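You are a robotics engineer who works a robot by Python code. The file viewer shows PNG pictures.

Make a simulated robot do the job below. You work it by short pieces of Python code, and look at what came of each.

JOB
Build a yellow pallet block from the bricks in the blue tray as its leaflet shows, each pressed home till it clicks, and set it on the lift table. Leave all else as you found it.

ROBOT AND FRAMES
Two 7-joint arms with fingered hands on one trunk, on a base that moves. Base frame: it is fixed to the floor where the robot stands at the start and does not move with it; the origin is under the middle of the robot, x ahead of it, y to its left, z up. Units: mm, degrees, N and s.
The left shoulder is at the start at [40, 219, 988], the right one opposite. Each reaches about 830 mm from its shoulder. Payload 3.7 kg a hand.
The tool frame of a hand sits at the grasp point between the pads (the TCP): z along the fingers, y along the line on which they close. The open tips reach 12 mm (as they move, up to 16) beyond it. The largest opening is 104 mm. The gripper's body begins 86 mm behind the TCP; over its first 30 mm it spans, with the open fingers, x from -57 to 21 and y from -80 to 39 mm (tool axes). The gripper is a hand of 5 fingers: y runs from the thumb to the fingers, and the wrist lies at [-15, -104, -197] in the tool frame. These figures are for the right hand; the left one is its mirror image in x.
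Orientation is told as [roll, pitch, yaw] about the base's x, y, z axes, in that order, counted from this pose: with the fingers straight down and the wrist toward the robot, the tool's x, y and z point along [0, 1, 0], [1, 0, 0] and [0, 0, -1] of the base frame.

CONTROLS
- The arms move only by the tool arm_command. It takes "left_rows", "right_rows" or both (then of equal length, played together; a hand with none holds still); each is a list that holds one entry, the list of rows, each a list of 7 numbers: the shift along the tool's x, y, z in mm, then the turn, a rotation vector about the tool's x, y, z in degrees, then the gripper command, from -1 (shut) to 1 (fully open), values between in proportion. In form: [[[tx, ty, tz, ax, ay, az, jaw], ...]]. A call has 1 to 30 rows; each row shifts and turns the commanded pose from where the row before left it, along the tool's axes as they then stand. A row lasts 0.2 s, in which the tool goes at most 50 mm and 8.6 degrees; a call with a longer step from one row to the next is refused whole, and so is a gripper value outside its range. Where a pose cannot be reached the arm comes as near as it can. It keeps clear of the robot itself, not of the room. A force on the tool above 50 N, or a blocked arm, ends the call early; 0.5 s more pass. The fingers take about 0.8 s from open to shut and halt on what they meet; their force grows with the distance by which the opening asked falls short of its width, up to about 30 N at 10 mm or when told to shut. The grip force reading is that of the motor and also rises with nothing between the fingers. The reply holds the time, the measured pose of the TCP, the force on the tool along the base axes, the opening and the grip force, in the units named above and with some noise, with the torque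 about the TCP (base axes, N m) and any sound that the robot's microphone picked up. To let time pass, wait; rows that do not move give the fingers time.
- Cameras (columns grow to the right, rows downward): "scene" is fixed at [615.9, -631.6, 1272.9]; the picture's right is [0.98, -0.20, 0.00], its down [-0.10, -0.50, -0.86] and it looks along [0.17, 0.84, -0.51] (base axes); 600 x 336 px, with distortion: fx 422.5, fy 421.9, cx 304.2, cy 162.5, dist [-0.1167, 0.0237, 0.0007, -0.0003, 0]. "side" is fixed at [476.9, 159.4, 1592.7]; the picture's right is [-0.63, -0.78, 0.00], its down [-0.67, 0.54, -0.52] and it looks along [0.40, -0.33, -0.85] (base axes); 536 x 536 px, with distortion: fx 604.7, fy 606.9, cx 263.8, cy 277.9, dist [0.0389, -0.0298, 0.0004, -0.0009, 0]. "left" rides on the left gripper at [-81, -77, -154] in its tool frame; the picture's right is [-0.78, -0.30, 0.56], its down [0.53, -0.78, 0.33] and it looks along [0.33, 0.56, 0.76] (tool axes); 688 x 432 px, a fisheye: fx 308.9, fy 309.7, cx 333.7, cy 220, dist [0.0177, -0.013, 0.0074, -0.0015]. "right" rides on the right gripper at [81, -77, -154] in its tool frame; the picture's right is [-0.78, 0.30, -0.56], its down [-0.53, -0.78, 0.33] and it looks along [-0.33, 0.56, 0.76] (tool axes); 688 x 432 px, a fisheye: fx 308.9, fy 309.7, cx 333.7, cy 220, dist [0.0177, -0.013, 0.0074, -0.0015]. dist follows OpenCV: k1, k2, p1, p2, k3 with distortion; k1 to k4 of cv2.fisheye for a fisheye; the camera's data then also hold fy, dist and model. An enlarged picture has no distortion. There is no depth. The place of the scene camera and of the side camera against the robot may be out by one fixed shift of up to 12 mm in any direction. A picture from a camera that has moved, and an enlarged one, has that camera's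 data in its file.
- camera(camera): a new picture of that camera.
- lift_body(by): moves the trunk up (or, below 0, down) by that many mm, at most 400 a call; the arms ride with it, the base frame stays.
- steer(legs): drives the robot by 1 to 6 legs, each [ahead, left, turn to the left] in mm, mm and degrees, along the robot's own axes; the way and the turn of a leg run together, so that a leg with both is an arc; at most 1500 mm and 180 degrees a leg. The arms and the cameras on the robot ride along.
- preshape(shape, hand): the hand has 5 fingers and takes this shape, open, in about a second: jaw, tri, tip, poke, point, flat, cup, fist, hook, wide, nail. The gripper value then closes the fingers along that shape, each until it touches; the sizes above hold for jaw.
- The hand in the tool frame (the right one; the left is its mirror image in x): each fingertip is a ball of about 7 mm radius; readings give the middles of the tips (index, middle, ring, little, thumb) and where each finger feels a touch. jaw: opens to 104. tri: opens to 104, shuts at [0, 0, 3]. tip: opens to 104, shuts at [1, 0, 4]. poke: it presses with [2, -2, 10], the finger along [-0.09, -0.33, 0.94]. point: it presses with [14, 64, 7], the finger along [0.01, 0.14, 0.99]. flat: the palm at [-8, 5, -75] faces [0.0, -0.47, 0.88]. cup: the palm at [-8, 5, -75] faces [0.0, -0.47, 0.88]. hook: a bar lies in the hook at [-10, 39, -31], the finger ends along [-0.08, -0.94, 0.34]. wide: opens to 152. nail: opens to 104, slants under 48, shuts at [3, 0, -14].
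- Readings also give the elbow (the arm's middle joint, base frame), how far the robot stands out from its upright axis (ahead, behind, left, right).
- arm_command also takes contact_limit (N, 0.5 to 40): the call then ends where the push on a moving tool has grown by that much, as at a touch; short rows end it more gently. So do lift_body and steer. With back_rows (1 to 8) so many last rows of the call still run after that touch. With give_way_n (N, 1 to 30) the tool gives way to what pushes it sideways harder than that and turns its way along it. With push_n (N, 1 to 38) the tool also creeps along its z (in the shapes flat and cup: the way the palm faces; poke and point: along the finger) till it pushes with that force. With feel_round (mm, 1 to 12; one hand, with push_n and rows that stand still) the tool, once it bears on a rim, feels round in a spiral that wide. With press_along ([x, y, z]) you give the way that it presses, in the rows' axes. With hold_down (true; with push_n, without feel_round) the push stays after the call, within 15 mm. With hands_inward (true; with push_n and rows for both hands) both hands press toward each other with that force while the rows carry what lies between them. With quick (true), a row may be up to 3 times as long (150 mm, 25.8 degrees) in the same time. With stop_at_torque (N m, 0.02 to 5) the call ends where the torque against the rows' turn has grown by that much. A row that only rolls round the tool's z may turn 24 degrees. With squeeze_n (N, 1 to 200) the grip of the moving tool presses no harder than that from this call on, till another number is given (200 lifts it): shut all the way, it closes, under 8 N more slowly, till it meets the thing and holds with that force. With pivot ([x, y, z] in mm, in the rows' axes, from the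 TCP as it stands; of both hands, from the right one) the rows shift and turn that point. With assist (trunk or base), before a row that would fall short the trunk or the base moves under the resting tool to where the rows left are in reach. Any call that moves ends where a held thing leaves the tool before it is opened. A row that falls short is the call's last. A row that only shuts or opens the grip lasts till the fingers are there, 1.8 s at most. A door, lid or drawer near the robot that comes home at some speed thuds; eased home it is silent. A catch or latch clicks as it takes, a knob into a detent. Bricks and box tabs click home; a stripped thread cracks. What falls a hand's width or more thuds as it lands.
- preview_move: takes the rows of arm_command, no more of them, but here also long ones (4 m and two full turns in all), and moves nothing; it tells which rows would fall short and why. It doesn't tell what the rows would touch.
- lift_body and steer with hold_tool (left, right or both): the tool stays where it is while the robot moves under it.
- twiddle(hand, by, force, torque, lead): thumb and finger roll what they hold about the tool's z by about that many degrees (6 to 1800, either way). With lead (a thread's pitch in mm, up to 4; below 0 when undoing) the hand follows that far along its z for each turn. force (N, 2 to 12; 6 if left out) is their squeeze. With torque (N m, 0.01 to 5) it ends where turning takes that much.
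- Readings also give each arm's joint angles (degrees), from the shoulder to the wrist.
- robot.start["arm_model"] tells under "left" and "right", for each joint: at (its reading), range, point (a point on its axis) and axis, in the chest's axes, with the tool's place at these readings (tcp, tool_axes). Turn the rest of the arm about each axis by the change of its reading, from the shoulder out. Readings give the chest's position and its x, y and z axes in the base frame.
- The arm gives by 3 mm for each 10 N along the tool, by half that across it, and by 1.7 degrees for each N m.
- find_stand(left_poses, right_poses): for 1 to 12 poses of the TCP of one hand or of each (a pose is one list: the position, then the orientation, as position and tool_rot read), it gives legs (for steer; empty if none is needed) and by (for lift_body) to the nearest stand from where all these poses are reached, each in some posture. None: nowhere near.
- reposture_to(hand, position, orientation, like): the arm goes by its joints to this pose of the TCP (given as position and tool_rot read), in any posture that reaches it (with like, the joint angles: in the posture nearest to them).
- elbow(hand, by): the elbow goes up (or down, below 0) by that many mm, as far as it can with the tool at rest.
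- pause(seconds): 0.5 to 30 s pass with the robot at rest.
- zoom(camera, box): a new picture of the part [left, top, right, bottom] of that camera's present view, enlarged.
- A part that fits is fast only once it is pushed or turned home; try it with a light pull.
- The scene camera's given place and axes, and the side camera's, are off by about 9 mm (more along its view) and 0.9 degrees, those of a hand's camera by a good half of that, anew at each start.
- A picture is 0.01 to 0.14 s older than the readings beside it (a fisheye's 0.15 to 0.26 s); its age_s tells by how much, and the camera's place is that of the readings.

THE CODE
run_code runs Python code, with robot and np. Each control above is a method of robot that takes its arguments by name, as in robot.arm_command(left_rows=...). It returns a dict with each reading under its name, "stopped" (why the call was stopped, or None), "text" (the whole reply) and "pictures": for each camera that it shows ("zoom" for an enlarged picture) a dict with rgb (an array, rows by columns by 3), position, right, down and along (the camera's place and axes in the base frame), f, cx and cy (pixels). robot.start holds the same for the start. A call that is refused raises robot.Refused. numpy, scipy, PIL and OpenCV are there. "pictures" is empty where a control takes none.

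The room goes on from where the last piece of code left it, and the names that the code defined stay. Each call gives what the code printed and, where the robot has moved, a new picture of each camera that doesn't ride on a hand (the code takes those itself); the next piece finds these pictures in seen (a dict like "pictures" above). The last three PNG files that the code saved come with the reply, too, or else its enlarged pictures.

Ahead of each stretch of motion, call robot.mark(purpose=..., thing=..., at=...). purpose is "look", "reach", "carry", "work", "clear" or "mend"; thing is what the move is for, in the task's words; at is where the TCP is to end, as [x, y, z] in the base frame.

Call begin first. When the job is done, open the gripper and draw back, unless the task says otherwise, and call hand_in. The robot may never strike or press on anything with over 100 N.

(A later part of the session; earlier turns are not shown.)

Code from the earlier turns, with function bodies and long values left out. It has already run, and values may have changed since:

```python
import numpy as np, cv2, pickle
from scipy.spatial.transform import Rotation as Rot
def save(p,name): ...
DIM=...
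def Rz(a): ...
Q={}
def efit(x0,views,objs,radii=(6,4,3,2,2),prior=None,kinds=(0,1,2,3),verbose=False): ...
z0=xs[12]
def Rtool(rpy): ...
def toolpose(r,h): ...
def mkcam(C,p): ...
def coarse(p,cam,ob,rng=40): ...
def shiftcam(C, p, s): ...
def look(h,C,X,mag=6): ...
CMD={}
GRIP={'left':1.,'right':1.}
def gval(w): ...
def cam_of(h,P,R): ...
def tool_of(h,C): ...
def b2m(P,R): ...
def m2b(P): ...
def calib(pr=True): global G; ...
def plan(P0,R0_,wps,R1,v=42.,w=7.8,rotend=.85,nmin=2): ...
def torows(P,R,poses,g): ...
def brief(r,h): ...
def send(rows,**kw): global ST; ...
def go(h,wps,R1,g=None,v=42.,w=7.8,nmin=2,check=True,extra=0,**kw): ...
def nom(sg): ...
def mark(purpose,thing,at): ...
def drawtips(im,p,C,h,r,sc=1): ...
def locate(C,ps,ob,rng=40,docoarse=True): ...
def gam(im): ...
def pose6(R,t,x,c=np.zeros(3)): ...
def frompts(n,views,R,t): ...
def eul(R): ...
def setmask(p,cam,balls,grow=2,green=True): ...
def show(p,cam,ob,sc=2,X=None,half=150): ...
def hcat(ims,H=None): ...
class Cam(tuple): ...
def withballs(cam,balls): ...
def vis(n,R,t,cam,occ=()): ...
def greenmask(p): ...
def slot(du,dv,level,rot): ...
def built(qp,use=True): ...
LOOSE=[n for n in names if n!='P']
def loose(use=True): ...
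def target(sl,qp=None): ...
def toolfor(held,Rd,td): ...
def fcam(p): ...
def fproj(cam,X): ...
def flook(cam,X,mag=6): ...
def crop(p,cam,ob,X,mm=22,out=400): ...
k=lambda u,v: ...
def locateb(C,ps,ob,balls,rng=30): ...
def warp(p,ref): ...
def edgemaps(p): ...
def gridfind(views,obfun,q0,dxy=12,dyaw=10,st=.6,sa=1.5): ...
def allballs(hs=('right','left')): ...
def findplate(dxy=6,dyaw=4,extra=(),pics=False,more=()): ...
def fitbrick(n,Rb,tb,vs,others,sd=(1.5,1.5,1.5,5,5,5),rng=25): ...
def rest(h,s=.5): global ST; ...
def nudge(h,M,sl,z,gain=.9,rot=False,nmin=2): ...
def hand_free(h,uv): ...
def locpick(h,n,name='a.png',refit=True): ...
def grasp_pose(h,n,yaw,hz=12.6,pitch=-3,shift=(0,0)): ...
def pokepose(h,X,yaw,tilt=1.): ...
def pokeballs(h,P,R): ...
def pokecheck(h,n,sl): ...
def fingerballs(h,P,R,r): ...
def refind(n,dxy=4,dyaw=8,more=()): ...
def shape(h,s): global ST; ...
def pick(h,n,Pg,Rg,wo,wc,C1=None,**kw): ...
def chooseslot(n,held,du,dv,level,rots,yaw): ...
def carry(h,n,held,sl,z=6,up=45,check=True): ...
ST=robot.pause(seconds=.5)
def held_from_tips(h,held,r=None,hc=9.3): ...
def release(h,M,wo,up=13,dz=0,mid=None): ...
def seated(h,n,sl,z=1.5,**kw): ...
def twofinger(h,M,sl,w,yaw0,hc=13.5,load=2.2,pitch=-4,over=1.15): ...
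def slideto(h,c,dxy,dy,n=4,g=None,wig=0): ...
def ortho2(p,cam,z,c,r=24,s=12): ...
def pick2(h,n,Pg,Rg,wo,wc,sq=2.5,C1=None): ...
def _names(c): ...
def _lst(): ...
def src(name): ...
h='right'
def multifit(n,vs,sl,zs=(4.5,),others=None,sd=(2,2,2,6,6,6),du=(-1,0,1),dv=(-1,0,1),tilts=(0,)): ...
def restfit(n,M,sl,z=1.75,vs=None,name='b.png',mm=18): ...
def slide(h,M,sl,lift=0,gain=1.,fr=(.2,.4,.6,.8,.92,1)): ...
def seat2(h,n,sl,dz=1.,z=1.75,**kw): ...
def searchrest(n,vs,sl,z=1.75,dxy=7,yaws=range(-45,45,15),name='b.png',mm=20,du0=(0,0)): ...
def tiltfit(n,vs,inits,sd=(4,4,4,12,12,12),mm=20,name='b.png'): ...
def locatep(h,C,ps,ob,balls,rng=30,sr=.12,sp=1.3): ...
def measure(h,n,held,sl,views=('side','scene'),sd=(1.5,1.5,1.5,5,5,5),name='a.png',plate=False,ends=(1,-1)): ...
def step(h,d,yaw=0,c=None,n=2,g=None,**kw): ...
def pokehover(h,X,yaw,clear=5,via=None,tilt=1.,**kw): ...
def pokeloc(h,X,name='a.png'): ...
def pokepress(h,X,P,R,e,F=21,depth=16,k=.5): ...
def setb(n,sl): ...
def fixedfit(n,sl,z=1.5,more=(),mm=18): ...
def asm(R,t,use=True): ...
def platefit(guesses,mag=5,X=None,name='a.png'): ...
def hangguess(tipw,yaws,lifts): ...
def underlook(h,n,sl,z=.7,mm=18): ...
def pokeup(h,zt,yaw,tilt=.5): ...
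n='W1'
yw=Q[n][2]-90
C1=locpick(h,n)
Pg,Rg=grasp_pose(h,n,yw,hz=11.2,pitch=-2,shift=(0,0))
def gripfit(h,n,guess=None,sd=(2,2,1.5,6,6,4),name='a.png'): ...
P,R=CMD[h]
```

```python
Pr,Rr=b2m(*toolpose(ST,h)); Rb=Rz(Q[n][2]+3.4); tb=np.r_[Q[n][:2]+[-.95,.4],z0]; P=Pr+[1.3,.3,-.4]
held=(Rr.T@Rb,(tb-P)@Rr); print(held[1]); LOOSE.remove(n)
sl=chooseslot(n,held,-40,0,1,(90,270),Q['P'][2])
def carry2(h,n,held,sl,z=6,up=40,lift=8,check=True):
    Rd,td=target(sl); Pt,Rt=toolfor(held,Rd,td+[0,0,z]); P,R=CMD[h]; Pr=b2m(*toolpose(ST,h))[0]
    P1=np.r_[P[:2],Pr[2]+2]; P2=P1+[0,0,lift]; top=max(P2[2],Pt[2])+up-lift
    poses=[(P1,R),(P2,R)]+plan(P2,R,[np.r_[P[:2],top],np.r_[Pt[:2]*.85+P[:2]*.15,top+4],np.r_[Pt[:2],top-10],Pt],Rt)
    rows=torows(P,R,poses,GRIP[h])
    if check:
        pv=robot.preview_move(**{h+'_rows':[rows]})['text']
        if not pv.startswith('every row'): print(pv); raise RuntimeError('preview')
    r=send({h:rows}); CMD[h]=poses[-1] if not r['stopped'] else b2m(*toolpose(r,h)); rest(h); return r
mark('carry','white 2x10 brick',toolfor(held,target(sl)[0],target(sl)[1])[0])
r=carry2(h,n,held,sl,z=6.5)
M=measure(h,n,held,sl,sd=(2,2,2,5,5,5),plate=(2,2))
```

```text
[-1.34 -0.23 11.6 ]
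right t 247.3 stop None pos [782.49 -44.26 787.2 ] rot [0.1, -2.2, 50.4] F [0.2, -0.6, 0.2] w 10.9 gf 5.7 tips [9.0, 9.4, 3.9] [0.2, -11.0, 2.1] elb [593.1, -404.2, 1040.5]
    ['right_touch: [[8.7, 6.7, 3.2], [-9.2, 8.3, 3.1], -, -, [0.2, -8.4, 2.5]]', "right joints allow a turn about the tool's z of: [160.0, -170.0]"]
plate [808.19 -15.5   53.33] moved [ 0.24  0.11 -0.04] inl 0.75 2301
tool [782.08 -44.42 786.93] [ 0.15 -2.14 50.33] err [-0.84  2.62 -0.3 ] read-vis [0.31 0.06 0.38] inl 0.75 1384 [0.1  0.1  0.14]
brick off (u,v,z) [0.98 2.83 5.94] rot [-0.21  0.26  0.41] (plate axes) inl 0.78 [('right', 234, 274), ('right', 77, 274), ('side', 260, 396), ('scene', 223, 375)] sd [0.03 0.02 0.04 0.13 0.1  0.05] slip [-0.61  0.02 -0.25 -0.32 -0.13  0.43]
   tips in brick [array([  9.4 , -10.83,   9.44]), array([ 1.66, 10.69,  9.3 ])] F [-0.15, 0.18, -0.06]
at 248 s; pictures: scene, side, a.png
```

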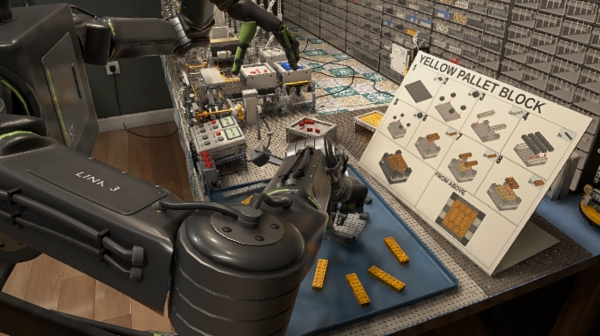

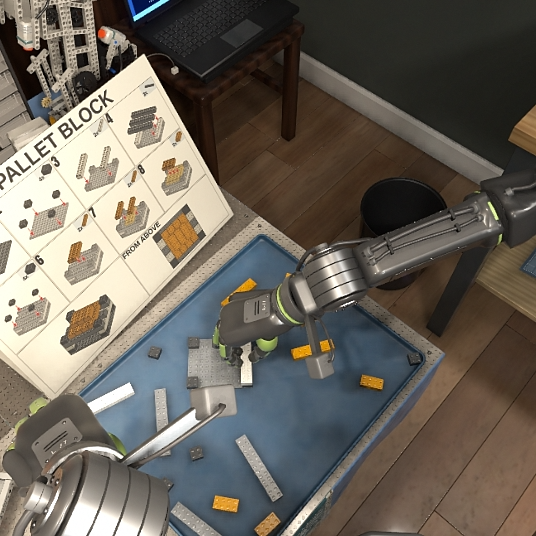

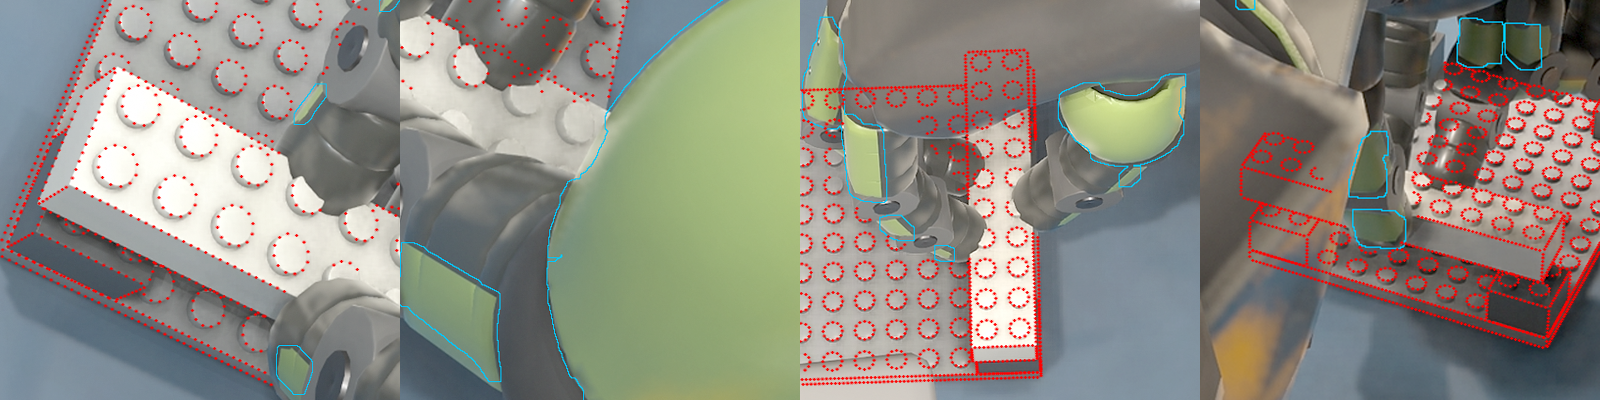

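```python
def approach(h,M,sl,z,k=.6,zmid=3.2,rot=True,**kw):
    """bring the held brick in line and down to height z; k: share of the landing error believed to be a lasting one"""
    P0,R0_=CMD[h]; Pe=P0+k*(M['P']-P0); Rd,td=target(sl); Rm=M['R']; held=M['held']
    Rt=Rd@held[0].T if rot is True else (Rz(-M['rot'][2])@Rm if rot=='yaw' else Rm)
    dR=Rt@Rm.T; Pz=lambda zz:P0+(td+[0,0,zz]-Rt@held[1])-Pe
    z1=M['off'][2]; zs=[z] if z1<=zmid+.3 else [(z1+zmid)/2,zmid]+list(np.linspace(zmid,z,max(2,int(np.ceil((zmid-z)/1.3))+1))[1:])
    poses=[(Pz(zz),dR@R0_) for zz in zs]
    if len(zs)>1: poses[0]=((poses[0][0]*.7+P0*.3)*[1,1,0]+[0,0,poses[0][0][2]],Rot.from_rotvec(Rot.from_matrix(dR).as_rotvec()*.7).as_matrix()@R0_)
    else: poses=[((poses[0][0]+P0)/2,Rot.from_rotvec(Rot.from_matrix(dR).as_rotvec()*.5).as_matrix()@R0_)]+poses
    r=send({h:torows(P0,R0_,poses,GRIP[h])},**kw); CMD[h]=(poses[-1][0]+(Pe-P0),poses[-1][1]); rest(h); return r
r=approach(h,M,sl,.6,k=.85)
M=measure(h,n,M['held'],sl,sd=(1.5,1.5,1.5,3,3,3),plate=(1.5,1.5))
```

```text
right t 248.8 stop None pos [783.7  -46.56 783.61] rot [0.2, -2.2, 50.2] F [0.2, 0.3, 0.7] w 9.6 gf 5.2 tips [9.2, 10.0, 2.9] [0.2, -11.0, 2.1] elb [593.5, -407.3, 1041.2]
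    ['right_touch: [[7.8, 7.0, 2.7], [-9.4, 7.9, 3.4], -, -, [0.6, -8.2, 2.4]]', "right joints allow a turn about the tool's z of: [160.0, -170.0]"]
plate [808.07 -15.25  53.62] moved [-0.12  0.25  0.29] inl 0.73 2285
tool [783.54 -46.95 782.76] [ 0.09 -2.23 50.34] err [-0.24  0.01  1.17] read-vis [0.26 0.39 1.15] inl 0.73 1361 [0.09 0.1  0.14]
brick off (u,v,z) [-0.14  0.    1.49] rot [-0.06  0.19 -0.04] (plate axes) inl 0.81 [('right', 235, 276), ('right', 86, 276), ('side', 266, 401), ('scene', 224, 375)] sd [0.03 0.02 0.04 0.12 0.1  0.05] slip [ 0.18  0.06 -0.29  0.11  0.18 -0.16]
   tips in brick [array([  9.32, -11.29,   8.42]), array([ 1.76, 10.85,  9.58])] F [0.4, -0.03, 0.65]
at 249 s; pictures: scene, side, a.png
```

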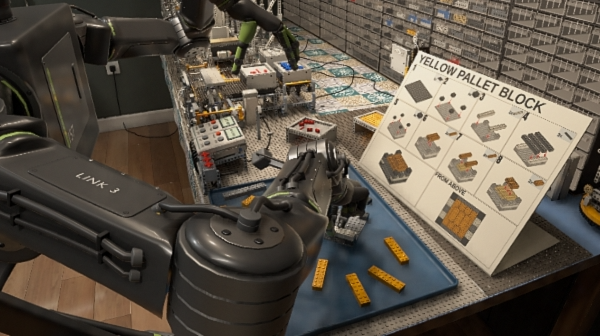

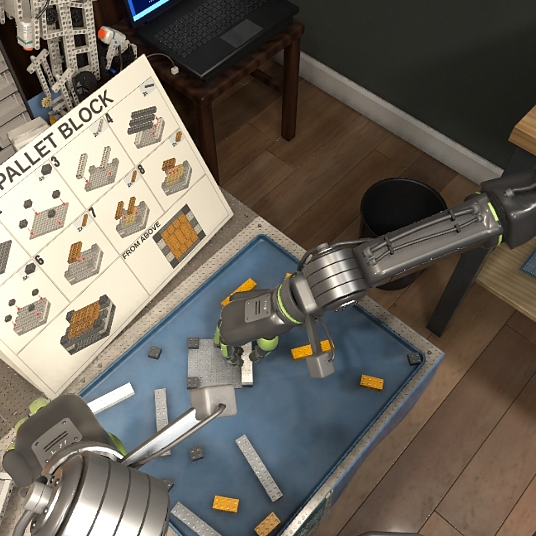

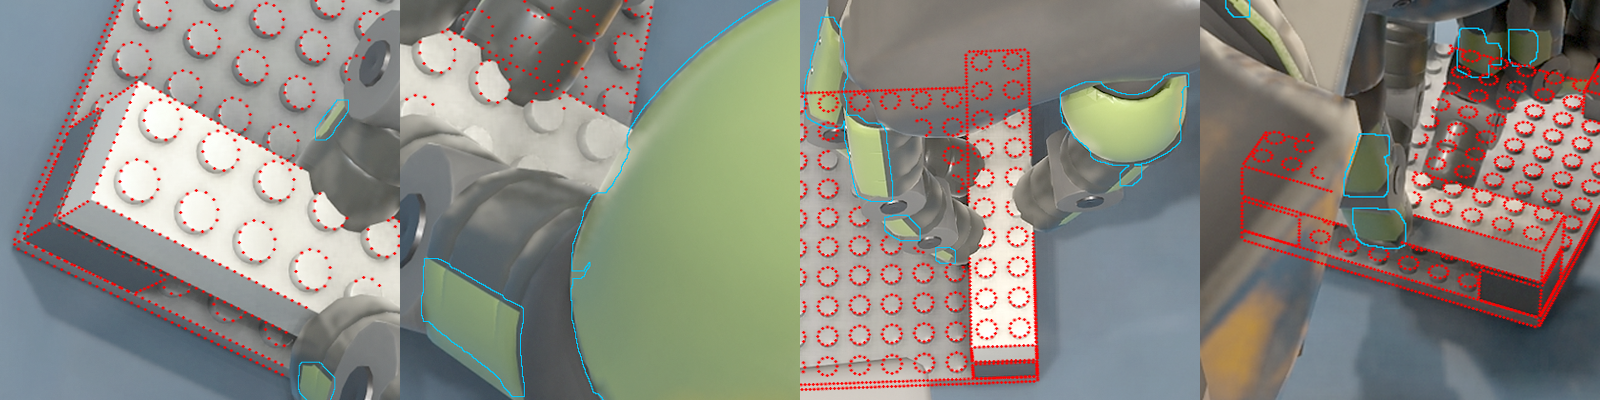

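```python
mark('work','white 2x10 brick',M['P']-[0,0,2])
P,R=CMD[h]; poses=[(P-[0,0,z],R) for z in (1.5,3.5,5.5,7.5,9.5)]
r=send({h:torows(P,R,poses,gval(4))},squeeze_n=14,contact_limit=20); CMD[h]=poses[-1]
M=underlook(h,n,sl)
```

```text
right t 250.8 stop None pos [784.7  -46.56 780.21] rot [0.2, -3.0, 50.1] F [-2.1, -1.0, 10.3] w 6.3 gf 10.2 tips [8.5, 8.2, 3.8] [0.2, -11.0, 2.1] elb [591.3, -407.0, 1037.2]
    ['right_touch: [[8.9, 7.4, 4.4], [-9.2, 8.3, 2.9], -, -, [0.0, -9.3, 3.6]]', "right joints allow a turn about the tool's z of: [160.0, -170.0]"]
plate [807.66 -15.35  53.98] moved [-0.4  -0.1   0.36] inl 0.77 2017
tool [784.27 -46.8  780.49] [ 0.17 -3.05 50.11] err [-0.42 -0.23  0.28] read-vis [ 0.42  0.23 -0.28] inl 0.73 1346 [0.09 0.1  0.14]
brick off (u,v,z) [-0.18  0.03  1.29] rot [0.1  1.5  0.01] (plate axes) inl 0.79 [('right', 237, 280), ('right', 98, 280), ('side', 251, 398), ('scene', 231, 364)] sd [0.03 0.02 0.04 0.11 0.09 0.05] slip [ 0.37  0.2   0.3  -1.2   0.98  0.04]
   tips in brick [array([ 8.33, -9.75,  6.98]), array([ 1.34, 10.04,  7.13])] F None
at 251 s; pictures: scene, side, a.png, b.png
```

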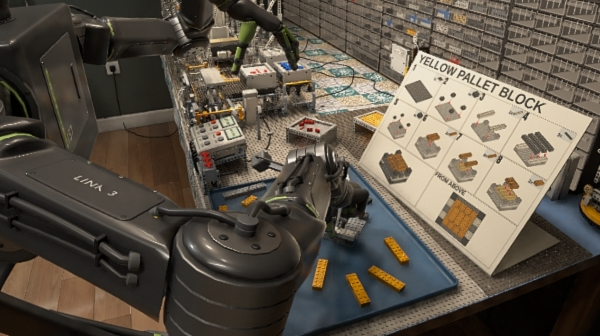

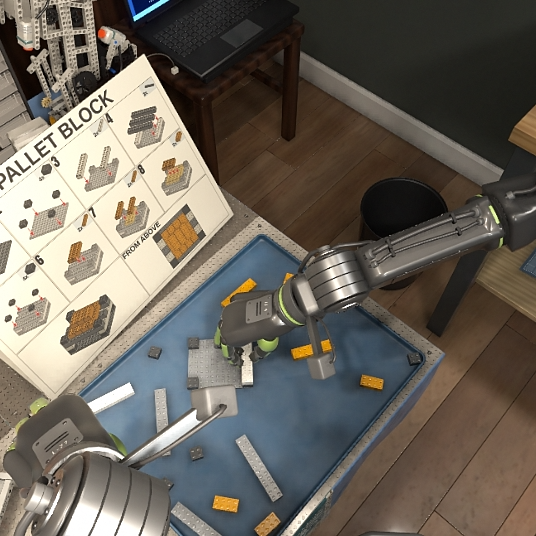

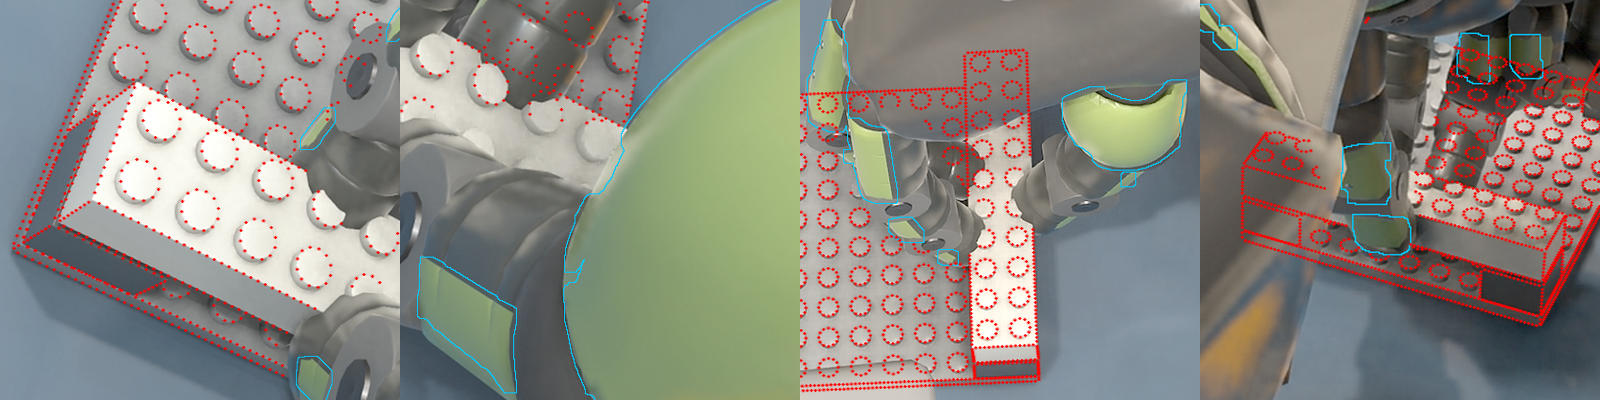

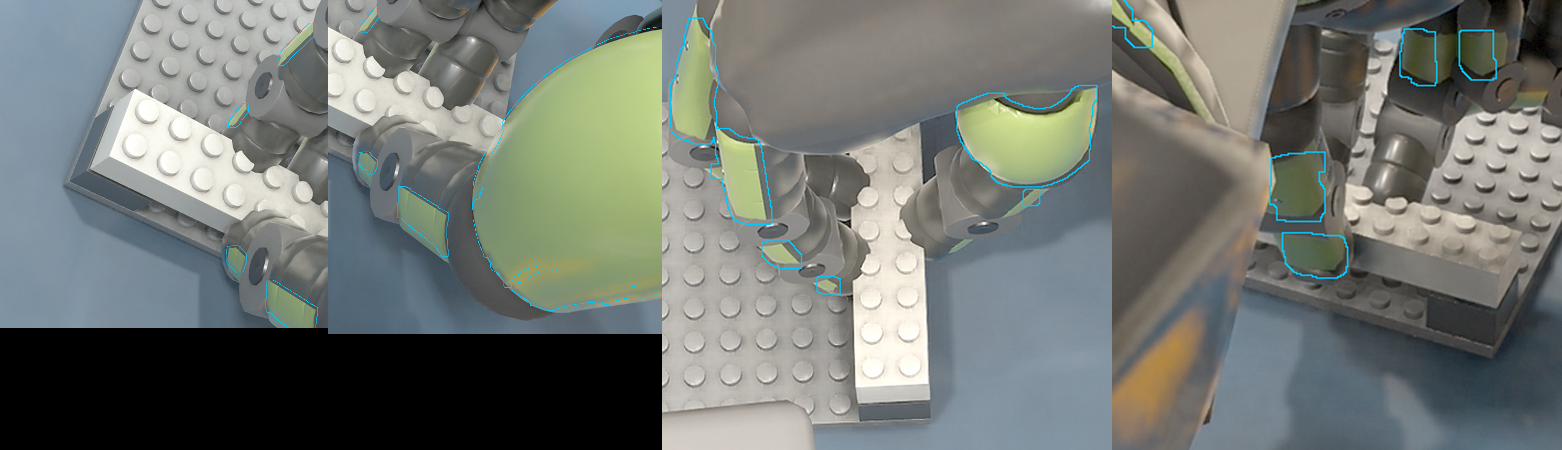

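```python
P,R=CMD[h]; Rp=Rz(Q['P'][2]); poses=[(P-[0,0,z]+Rp@[-.1*z,0,0],R) for z in (2.5,5,7.5,10)]
r=send({h:torows(P,R,poses,gval(4))},contact_limit=18); CMD[h]=poses[-1]
M=underlook(h,n,sl)
```

```text
right t 252.1 stop None pos [784.   -48.57 771.41] rot [0.2, -3.0, 50.0] F [0.2, -1.4, 12.4] w 6.0 gf 5.4 tips [7.7, 5.9, 2.9] [0.2, -5.0, 1.5] elb [591.9, -411.5, 1031.7]
    ['right_touch: [[5.9, 7.9, 12.2], [-12.0, 3.5, 8.6], -, -, [3.1, -6.7, 9.5]]', "right joints allow a turn about the tool's z of: [160.0, -10.0]"]
plate [807.85 -15.05  54.  ] moved [0.19 0.3  0.02] inl 0.77 1823
tool [783.73 -49.05 771.15] [ 0.16 -2.97 50.  ] err [-0.28 -0.48 -0.26] read-vis [0.28 0.48 0.26] inl 0.74 1249 [0.08 0.11 0.14]
brick off (u,v,z) [-0.81 -0.09  0.11] rot [-2.46  3.24 -1.97] (plate axes) inl 0.46 [('right', 52, 226), ('right', 14, 226), ('scene', 231, 335)] sd [0.06 0.09 0.09 0.32 0.24 0.21] slip [-0.12  0.11 -0.34 -4.05 -0.03 -1.85]
   tips in brick [array([ 7.1 , -5.48, -0.05]), array([-0.02,  5.76, -0.18])] F None
at 252 s; pictures: scene, side, a.png, b.png
```

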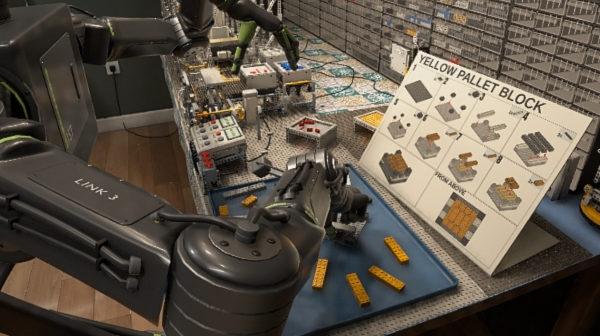

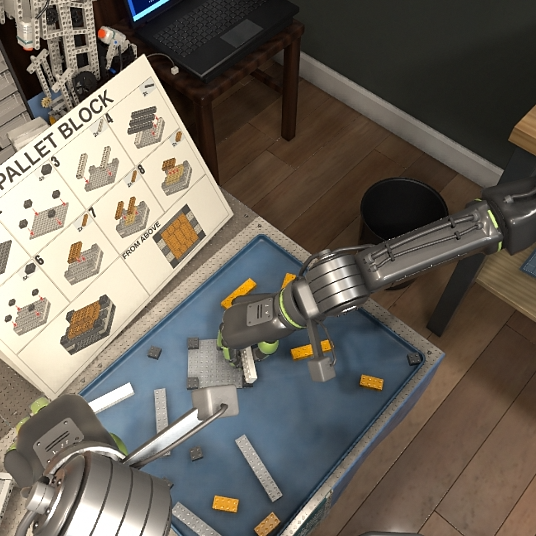

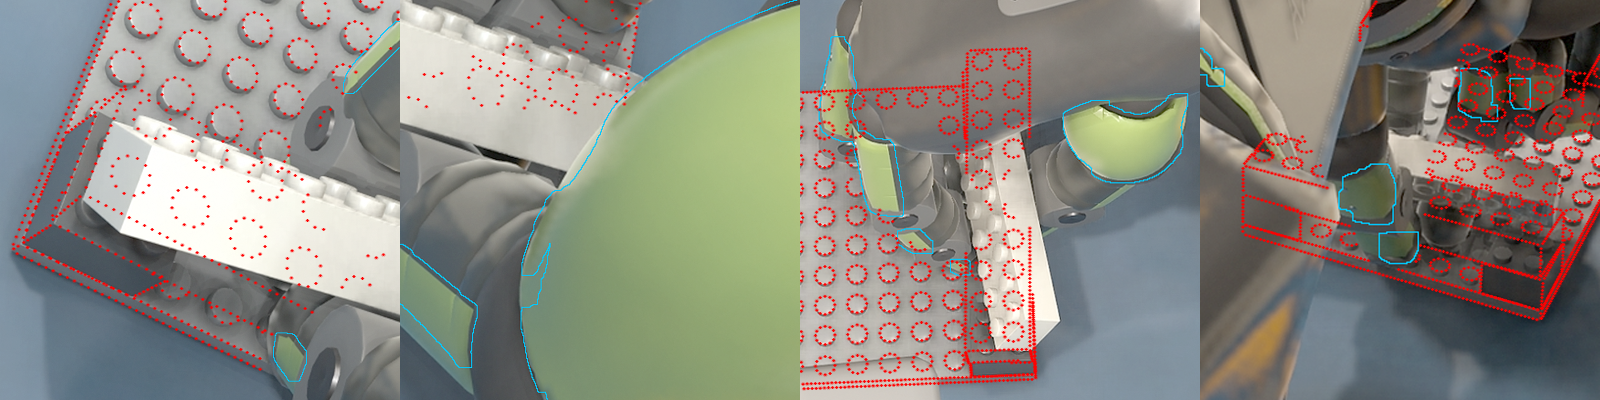

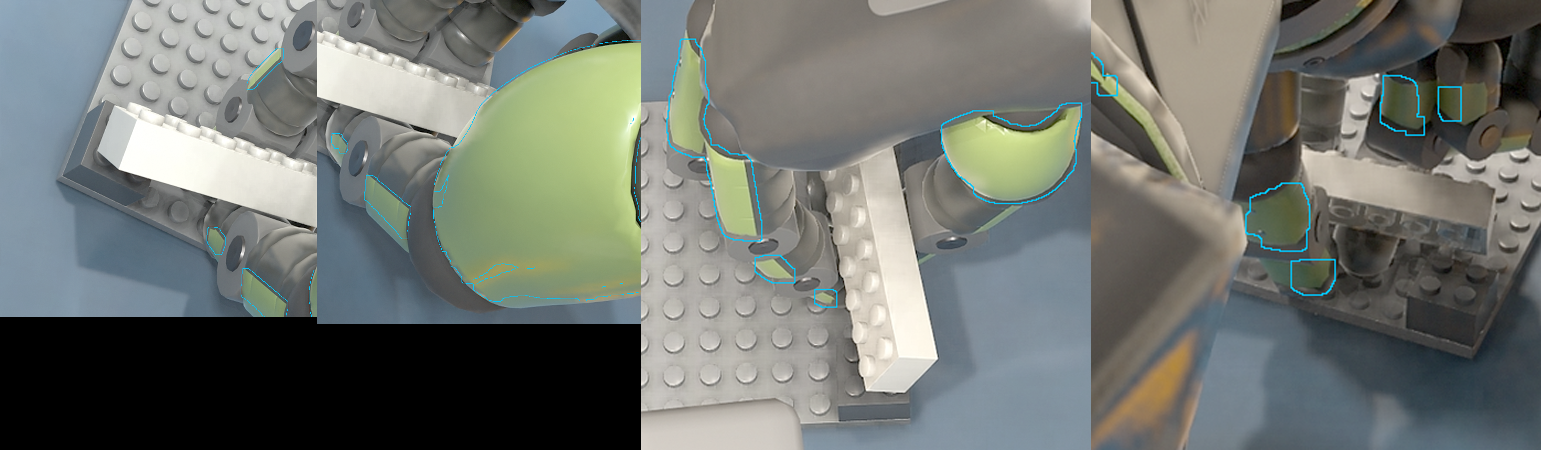

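```python
Rp=Rz(Q['P'][2]); o0=np.r_[Q['P'][:2],z0]; ini=[]
for tl in (45,60):
    for yw_ in (-2,6):
        for z_ in (22,27):
            R_=Rp@Rz(yw_)@Rot.from_euler('y',tl,degrees=True).as_matrix()@sl[0]; ini.append((R_,o0+Rp@[-41,0,z_+2]-R_@[0,0,4.8]))
vs=[M['allv'][0]]+M['allv'][2:]
Rb,tb=tiltfit(n,vs,ini,sd=(3,3,3,10,10,6),mm=45)
P,R=M['P'],M['R']; print('brick in tool',(tb+Rb@[0,0,4.8]-P)@R,'up',Rb[:,2]@R,'long',Rb[:,0]@R, ST['right_fingertips'])
cor=np.array([[a,b_,c_] for a in (-40,40) for b_ in (-7.9,7.9) for c_ in (0,9.6)])@Rb.T+tb; print((cor-o0)@Rp)
```

```text
300 0.64 [-44.57   0.28  26.32] [61.79 -1.51 99.01] up [0.87 0.13 0.47]
276 0.68 [-44.62   0.12  25.24] [61.68 -2.55 98.84] up [0.87 0.11 0.47]
213 0.5 [-44.7    0.83  27.61] [51.05 -0.3  98.68] up [0.77 0.11 0.63]
185 0.5 [-45.25  -0.21  22.09] [53.87 -2.83 97.15] up [0.81 0.07 0.59]
brick in tool [  1.48   1.91 -13.69] up [ 0.19  0.88 -0.43] long [ 0.97 -0.22 -0.04] [[7.7, 5.9, 2.9], [-9.3, 5.8, 2.2], [-25.7, -5.0, -64.2], [-37.0, -5.4, -68.7], [0.2, -5.0, 1.5]]
[[-34.65 -38.44  18.31]
 [-26.28 -37.23  22.85]
 [-41.97 -39.97  32.23]
 [-33.6  -38.77  36.76]
 [-47.18  40.54  20.42]
 [-38.81  41.75  24.96]
 [-54.5   39.01  34.34]
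 [-46.13  40.22  38.88]]
at 252 s; pictures: b.png
```

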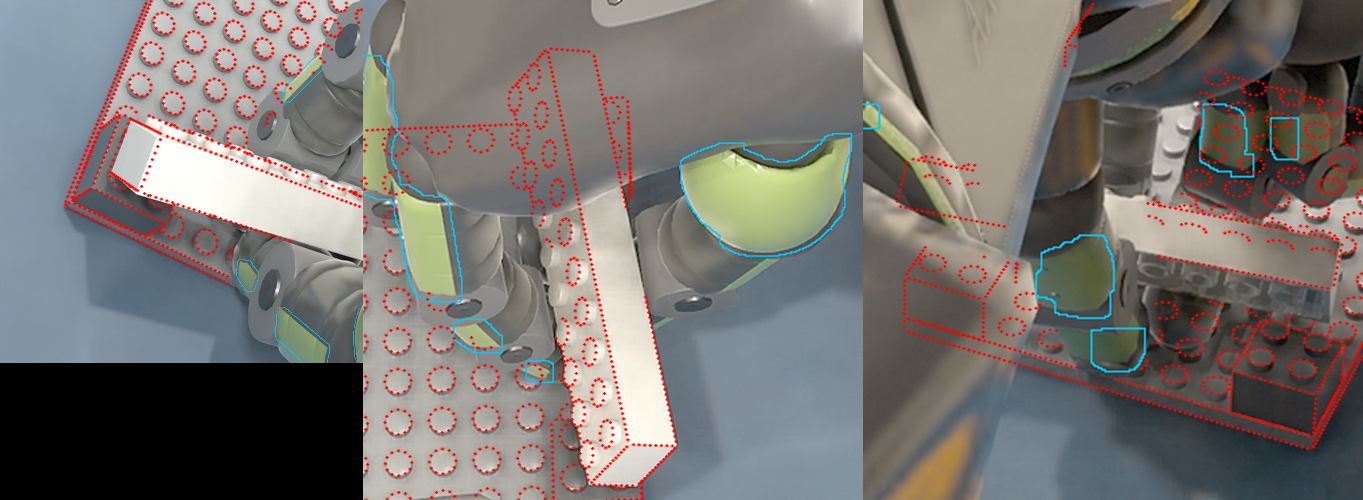

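```python
held=(R.T@Rb,(tb-P)@R); Pm,Rm_=M['P'],M['R']
P0,R0_=CMD[h]; print(P0-Pm)
mark('mend','white 2x10 brick',Pm+[0,0,9])
P1=np.r_[Pm[:2],Pm[2]+1]; Rt=Rz(50)@Rtool([0,-18,0]); P2=Pm+[0,0,9]
poses=[((P0+P1)/2,R0_),(P1,R0_),(P1+[0,0,3],R0_)]+plan(P1+[0,0,3],R0_,[P2],Rt,v=4,w=5,nmin=3)
r=send({h:torows(P0,R0_,poses,gval(4))}); CMD[h]=poses[-1]; rest(h); brief(ST,h); print(ST['right_fingertips'])
M=measure(h,n,held,sl,sd=(4,4,4,12,12,12),plate=(2,2),ends=(1,))
```

```text
[-0.54  1.28 -9.06]
right t 254.2 stop None pos [783.6  -50.67 780.21] rot [0.0, -18.1, 50.1] F [0.3, 0.5, -0.1] w 1.4 gf 1.7 tips [9.2, 5.4, 4.2] [-0.6, -5.5, 1.5] elb [554.2, -444.4, 1000.7]
    ['right_touch: [[8.3, 6.0, -7.7], -, -, -, [2.2, -2.0, -4.6]]', "right joints allow a turn about the tool's z of: [150.0, -10.0]"]
right t 254.7 stop None pos [783.7  -50.67 779.91] rot [0.0, -17.9, 50.0] F [0.9, -0.1, -0.2] w 1.3 gf 1.1 tips [9.0, 5.3, 4.3] [-0.2, -7.4, 3.1] elb [552.8, -439.6, 1000.8]
    ['left_mean force: [-0.11, 0.05, 0.06]', 'right_mean force: [0.05, -0.04, 0.07]', 'right_touch: [[8.2, 5.8, -7.9], -, -, -, -]']
[[9.0, 5.3, 4.3], [-9.4, 7.0, 2.5], [-24.9, -6.6, -59.2], [-36.1, -6.5, -65.2], [-0.2, -7.4, 3.1]]
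plate [805.87 -15.39  56.65] moved [-1.98 -0.34  2.64] inl 0.76 2302
tool [782.9  -49.79 780.75] [  0.08 -17.95  50.06] err [-0.82 -0.74  0.61] read-vis [ 0.8  -0.88 -0.85] inl 0.83 1672 [0.07 0.08 0.12]
brick off (u,v,z) [-10.6    2.14  23.7 ] rot [ 0.7  47.45  9.07] (plate axes) inl 0.47 [('right', 68, 245)] sd [0.65 0.43 0.75 0.28 0.35 0.35] slip [-2.47 -2.59  1.71  0.85  2.28  2.19]
   tips in brick [array([  3.69, -22.45,   2.94]), array([ -1.96, -14.72,  -9.53])] F [0.05, -0.04, 0.07]
at 255 s; pictures: scene, side, a.png
```

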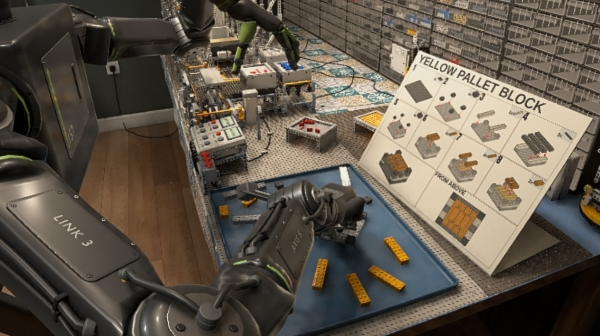

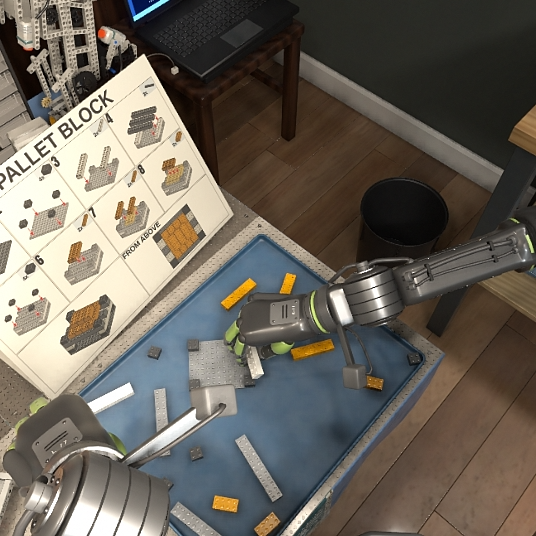

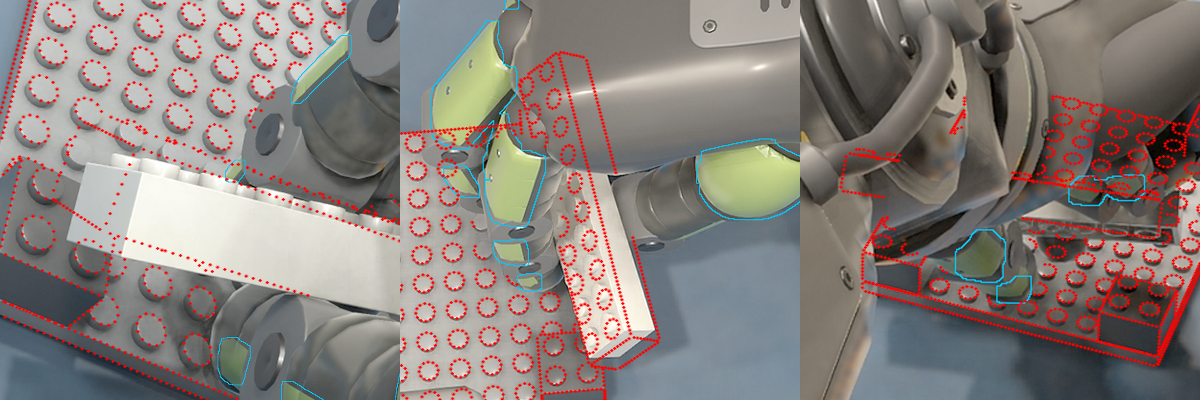

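```python
def cradlefit(M,n,tilts=(40,52),yaws=(6,12),cs=((1.5,1,-11),(1.5,2,-14),(-1,1,-11),(4,1,-11)),sub=None):
    P,R=M['P'],M['R']; Rp=Rz(Q['P'][2]); o0=np.r_[Q['P'][:2],z0]; vs=M['allv'] if sub is None else [M['allv'][i] for i in sub]; out=[]; cen=np.array([0,0,4.8]); oth=built(Q['P'],False)
    for tl in tilts:
        for yw_ in yaws:
            for c in cs:
                R_=Rp@Rz(yw_)@Rot.from_euler('y',tl,degrees=True).as_matrix()@sl[0]; t_=P+R@np.array(c)-R_@cen
                x,info=efit(np.zeros(6),vs,lambda x,k:[(n,*pose6(R_,t_,x,cen),True)]+oth,radii=(24,20,16,12,10,8,6,5,4,3,2.5),prior=lambda x:x/np.array([4,4,4,12,12,12.]))
                out.append((int((abs(info['f'])<.7).sum()),*pose6(R_,t_,x,cen),info))
    out.sort(key=lambda o:-o[0])
    for o in out[:4]: print(o[0],round(o[3]['inl'],2),'centre',(o[2]+o[1]@cen-o0)@Rp,'up',o[1][:,2]@Rp,'long',o[1][:,0]@Rp)
    _,Rb,tb,info=out[0]
    save(hcat([crop(p,cf(0),[(n,Rb,tb,True)],tb+[0,0,4],46,520) for p,cf in vs]),'b.png')
    print('in tool',(tb+Rb@cen-P)@R,Rb[:,2]@R,Rb[:,0]@R)
    print((np.array([[a,7.9*np.sign(-Rb[2,1]),0] for a in (-32,0,32)])@Rb.T+tb-o0)@Rp)
    return Rb,tb
Rb,tb=cradlefit(M,n)
```

```text
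389 0.78 centre [-44.92  -1.44  37.46] up [0.8  0.19 0.57] long [-0.19  0.98 -0.06]
388 0.78 centre [-44.92  -1.45  37.46] up [0.8  0.19 0.57] long [-0.19  0.98 -0.06]
388 0.78 centre [-44.91  -1.45  37.45] up [0.8  0.19 0.57] long [-0.19  0.98 -0.06]
386 0.77 centre [-44.92  -1.44  37.46] up [0.8  0.19 0.57] long [-0.19  0.98 -0.06]
in tool [ -2.09   0.85 -13.43] [ 0.28  0.91 -0.3 ] [ 0.95 -0.31 -0.04]
[[-38.04 -33.19  30.11]
 [-44.28  -1.86  28.25]
 [-50.51  29.47  26.39]]
at 255 s; pictures: b.png
```

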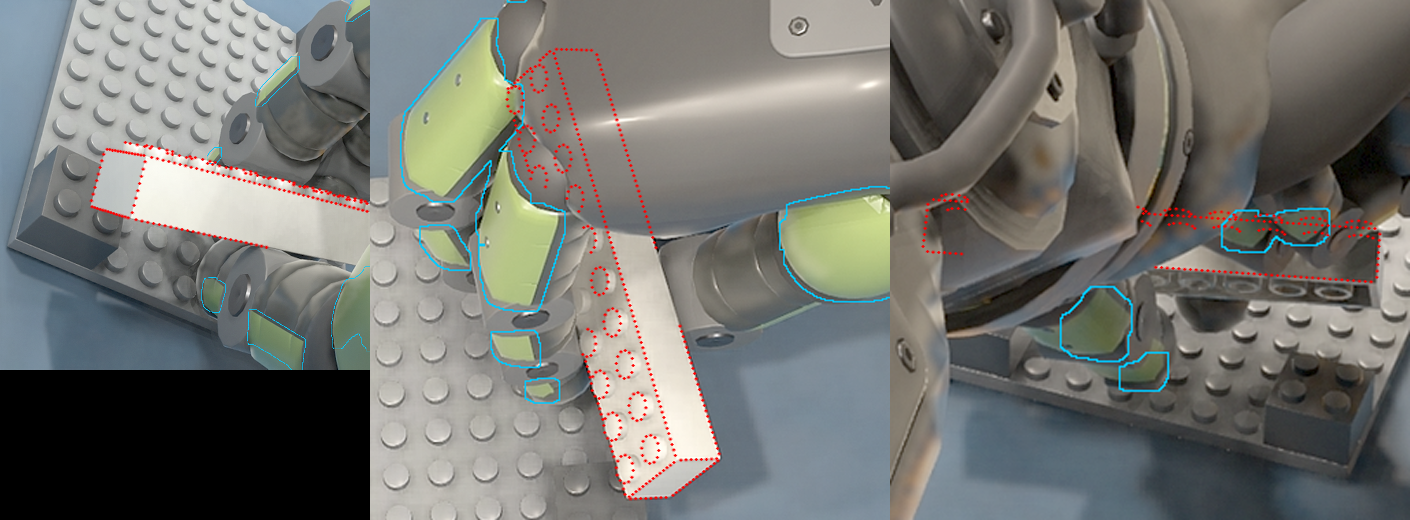

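```python
P,R=CMD[h]; Rt=Rz(50)@Rtool([0,-29,0]); c=P+R@[0,0,-5]; Pt=c+[0,0,1.5]-Rt@[0,0,-5]
poses=plan(P,R,[Pt],Rt,v=4,w=4,nmin=3); kk=len(poses); poses+=[poses[-1]]*2
pv=robot.preview_move(right_rows=[torows(P,R,poses,gval(4))])['text']; print(pv[:80])
r=send({h:torows(P,R,poses,[gval(4)]*kk+[gval(7.2)]*2)}); CMD[h]=poses[-1]; rest(h); brief(ST,h); print(ST['right_fingertips'])
M=measure(h,n,(M['R'].T@Rb,(tb-M['P'])@M['R']),sl,sd=(4,4,4,12,12,12),plate=(2,2),ends=(1,))
Rb,tb=cradlefit(M,n,tilts=(42,55),yaws=(-4,3,10),cs=((-2,1,-7),(-2,1,-11),(-2,1,-3)))
```

```text
every row is in reach
right fingertips at the last pose, as now bent (base frame
right t 256.3 stop None pos [783.4  -50.76 781.71] rot [-0.1, -29.0, 50.2] F [-0.7, -0.7, 0.2] w 9.0 gf 0.0 tips [8.5, 10.7, 3.1] [0.8, -11.6, 2.6] elb [518.8, -456.1, 960.2]
    ['left_mean force: [0.39, 0.24, -0.28]', 'right_mean force: [0.51, 0.0, 0.35]', "right joints allow a turn about the tool's z of: [130.0, -290.0]"]
right t 256.8 stop None pos [783.3  -50.66 781.61] rot [-0.1, -29.0, 50.2] F [0.0, -0.8, -0.1] w 9.4 gf 7.6 tips [7.9, 9.9, 4.3] [-0.3, -9.1, 2.0] elb [518.8, -456.1, 960.2]
    ['left_mean force: [0.0, 0.06, 0.37]', 'right_mean force: [-0.02, 0.16, 0.3]']
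[[7.9, 9.9, 4.3], [-8.3, 9.6, 3.6], [-24.3, -6.7, -56.0], [-36.3, -8.2, -61.4], [-0.3, -9.1, 2.0]]
plate [805.86 -15.41  56.67] moved [-0.01 -0.02  0.02] inl 0.75 2086
tool [783.57 -49.92 781.84] [ -0.06 -28.94  50.21] err [-0.73 -1.55 -0.19] read-vis [-0.27 -0.74 -0.23] inl 0.83 1712 [0.07 0.06 0.11]
brick off (u,v,z) [-12.15  -2.06  23.08] rot [-9.56 44.6   2.81] (plate axes) inl 0.64 [('right', 50, 264)] sd [0.52 0.32 0.43 0.27 0.29 0.24] slip [-1.55 -1.17  1.58 -0.16  0.01 -0.86]
   tips in brick [array([  5.56, -22.95,  10.57]), array([  3.45, -14.58,  -8.38])] F [-0.02, 0.16, 0.3]
148 0.47 centre [-41.85  -0.11  30.38] up [ 0.58 -0.13  0.8 ] long [-0.04  0.98  0.19]
144 0.5 centre [-44.09  -1.43  34.5 ] up [ 0.56 -0.01  0.83] long [-0.08  0.99  0.07]
142 0.51 centre [-42.68  -0.71  32.82] up [ 0.62 -0.08  0.78] long [-0.02  0.99  0.12]
140 0.49 centre [-40.89  -2.9   31.13] up [0.55 0.04 0.83] long [-0.07  1.    0.  ]
in tool [ 0.14  1.67 -4.65] [-0.06  0.91 -0.42] [ 0.97 -0.04 -0.24]
[[-36.9  -29.74  16.01]
 [-38.22   1.65  22.07]
 [-39.54  33.05  28.12]]
at 257 s; pictures: scene, side, a.png, b.png
```

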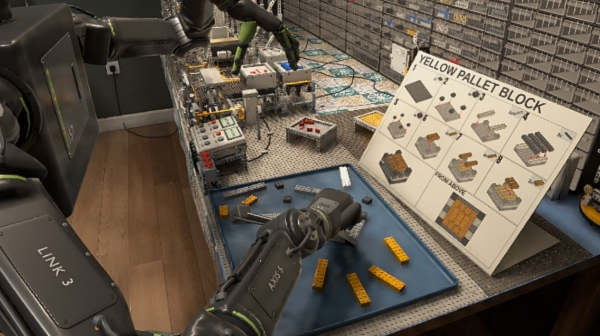

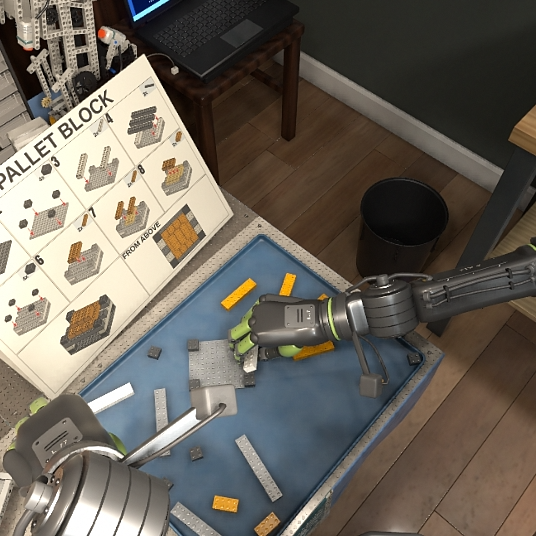

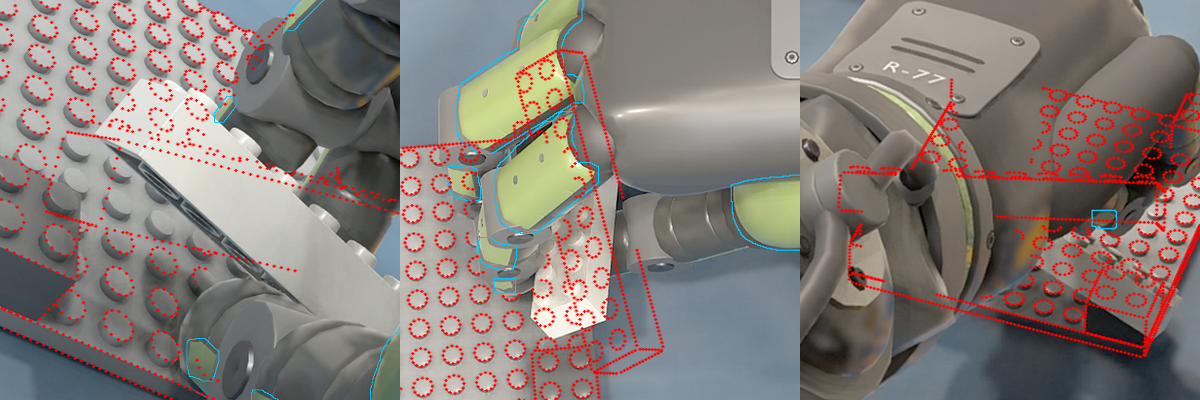

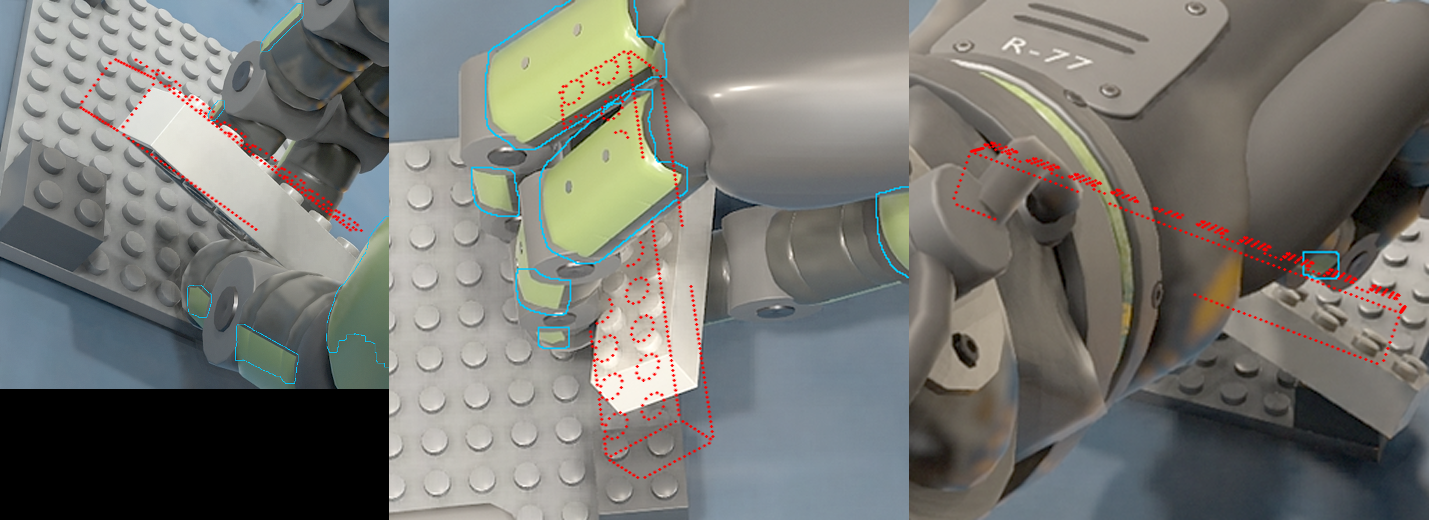

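```python
def posefit(M,n,inits,sub=None,mm=50):
    Rp=Rz(Q['P'][2]); o0=np.r_[Q['P'][:2],z0]; vs=M['allv'] if sub is None else [M['allv'][i] for i in sub]; out=[]; cen=np.array([0,0,4.8]); oth=built(Q['P'],False)
    for R_,c in inits:
        R_=Rp@R_; t_=o0+Rp@np.array(c)-R_@cen
        try: x,info=efit(np.zeros(6),vs,lambda x,k:[(n,*pose6(R_,t_,x,cen),True)]+oth,radii=(30,24,20,16,12,10,8,6,5,4,3,2.5),prior=lambda x:x/np.array([5,5,5,12,12,12.]))
        except Exception as e_: continue
        out.append((int((abs(info['f'])<.7).sum()),*pose6(R_,t_,x,cen),info))
    out.sort(key=lambda o:-o[0])
    for o in out[:4]: print(o[0],round(o[3]['inl'],2),'centre',(o[2]+o[1]@cen-o0)@Rp,'up',o[1][:,2]@Rp,'long',o[1][:,0]@Rp)
    _,Rb,tb,info=out[0]
    save(hcat([crop(p,cf(0),[(n,Rb,tb,True)],tb+[0,0,4],mm,520) for p,cf in vs]),'b.png'); return Rb,tb
ini=[(Rz(yw_)@Rot.from_euler('x',sl_,degrees=True).as_matrix()@Rot.from_euler('y',tl,degrees=True).as_matrix()@sl[0],(-41,v_,30)) for yw_ in (-8,-16) for sl_ in (12,18) for tl in (25,38) for v_ in (-6,-10)]
Rb,tb=posefit(M,n,ini)
print((np.array([[a,b_,0] for a in (-40,40) for b_ in (-7.9,7.9)])@Rb.T+tb-o0)@Rz(Q['P'][2]))
o0=np.r_[Q['P'][:2],z0]; Rp=Rz(Q['P'][2]); print([(M['P']+M['R']@np.array(ST['right_fingertips'][k_])-o0)@Rp for k_ in (0,1,4)])
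```

```text
219 0.5 centre [-41.85  -7.11  25.59] up [ 0.49 -0.35  0.8 ] long [-0.01  0.92  0.4 ]
193 0.46 centre [-43.16  -5.21  29.47] up [ 0.54 -0.39  0.75] long [0.01 0.89 0.45]
179 0.48 centre [-37.81  -5.39  24.74] up [ 0.55 -0.37  0.75] long [0.17 0.93 0.33]
178 0.47 centre [-36.81  -5.04  24.09] up [ 0.5  -0.36  0.79] long [0.18 0.93 0.32]
[[-38.34 -39.01   2.17]
 [-52.13 -42.22   9.17]
 [-39.04  34.25  34.31]
 [-52.83  31.04  41.32]]
[array([-29.52,   6.3 ,  26.53]), array([-31.94,  -9.73,  27.01]), array([-48.07,   0.15,  19.35])]
at 257 s; pictures: b.png
```

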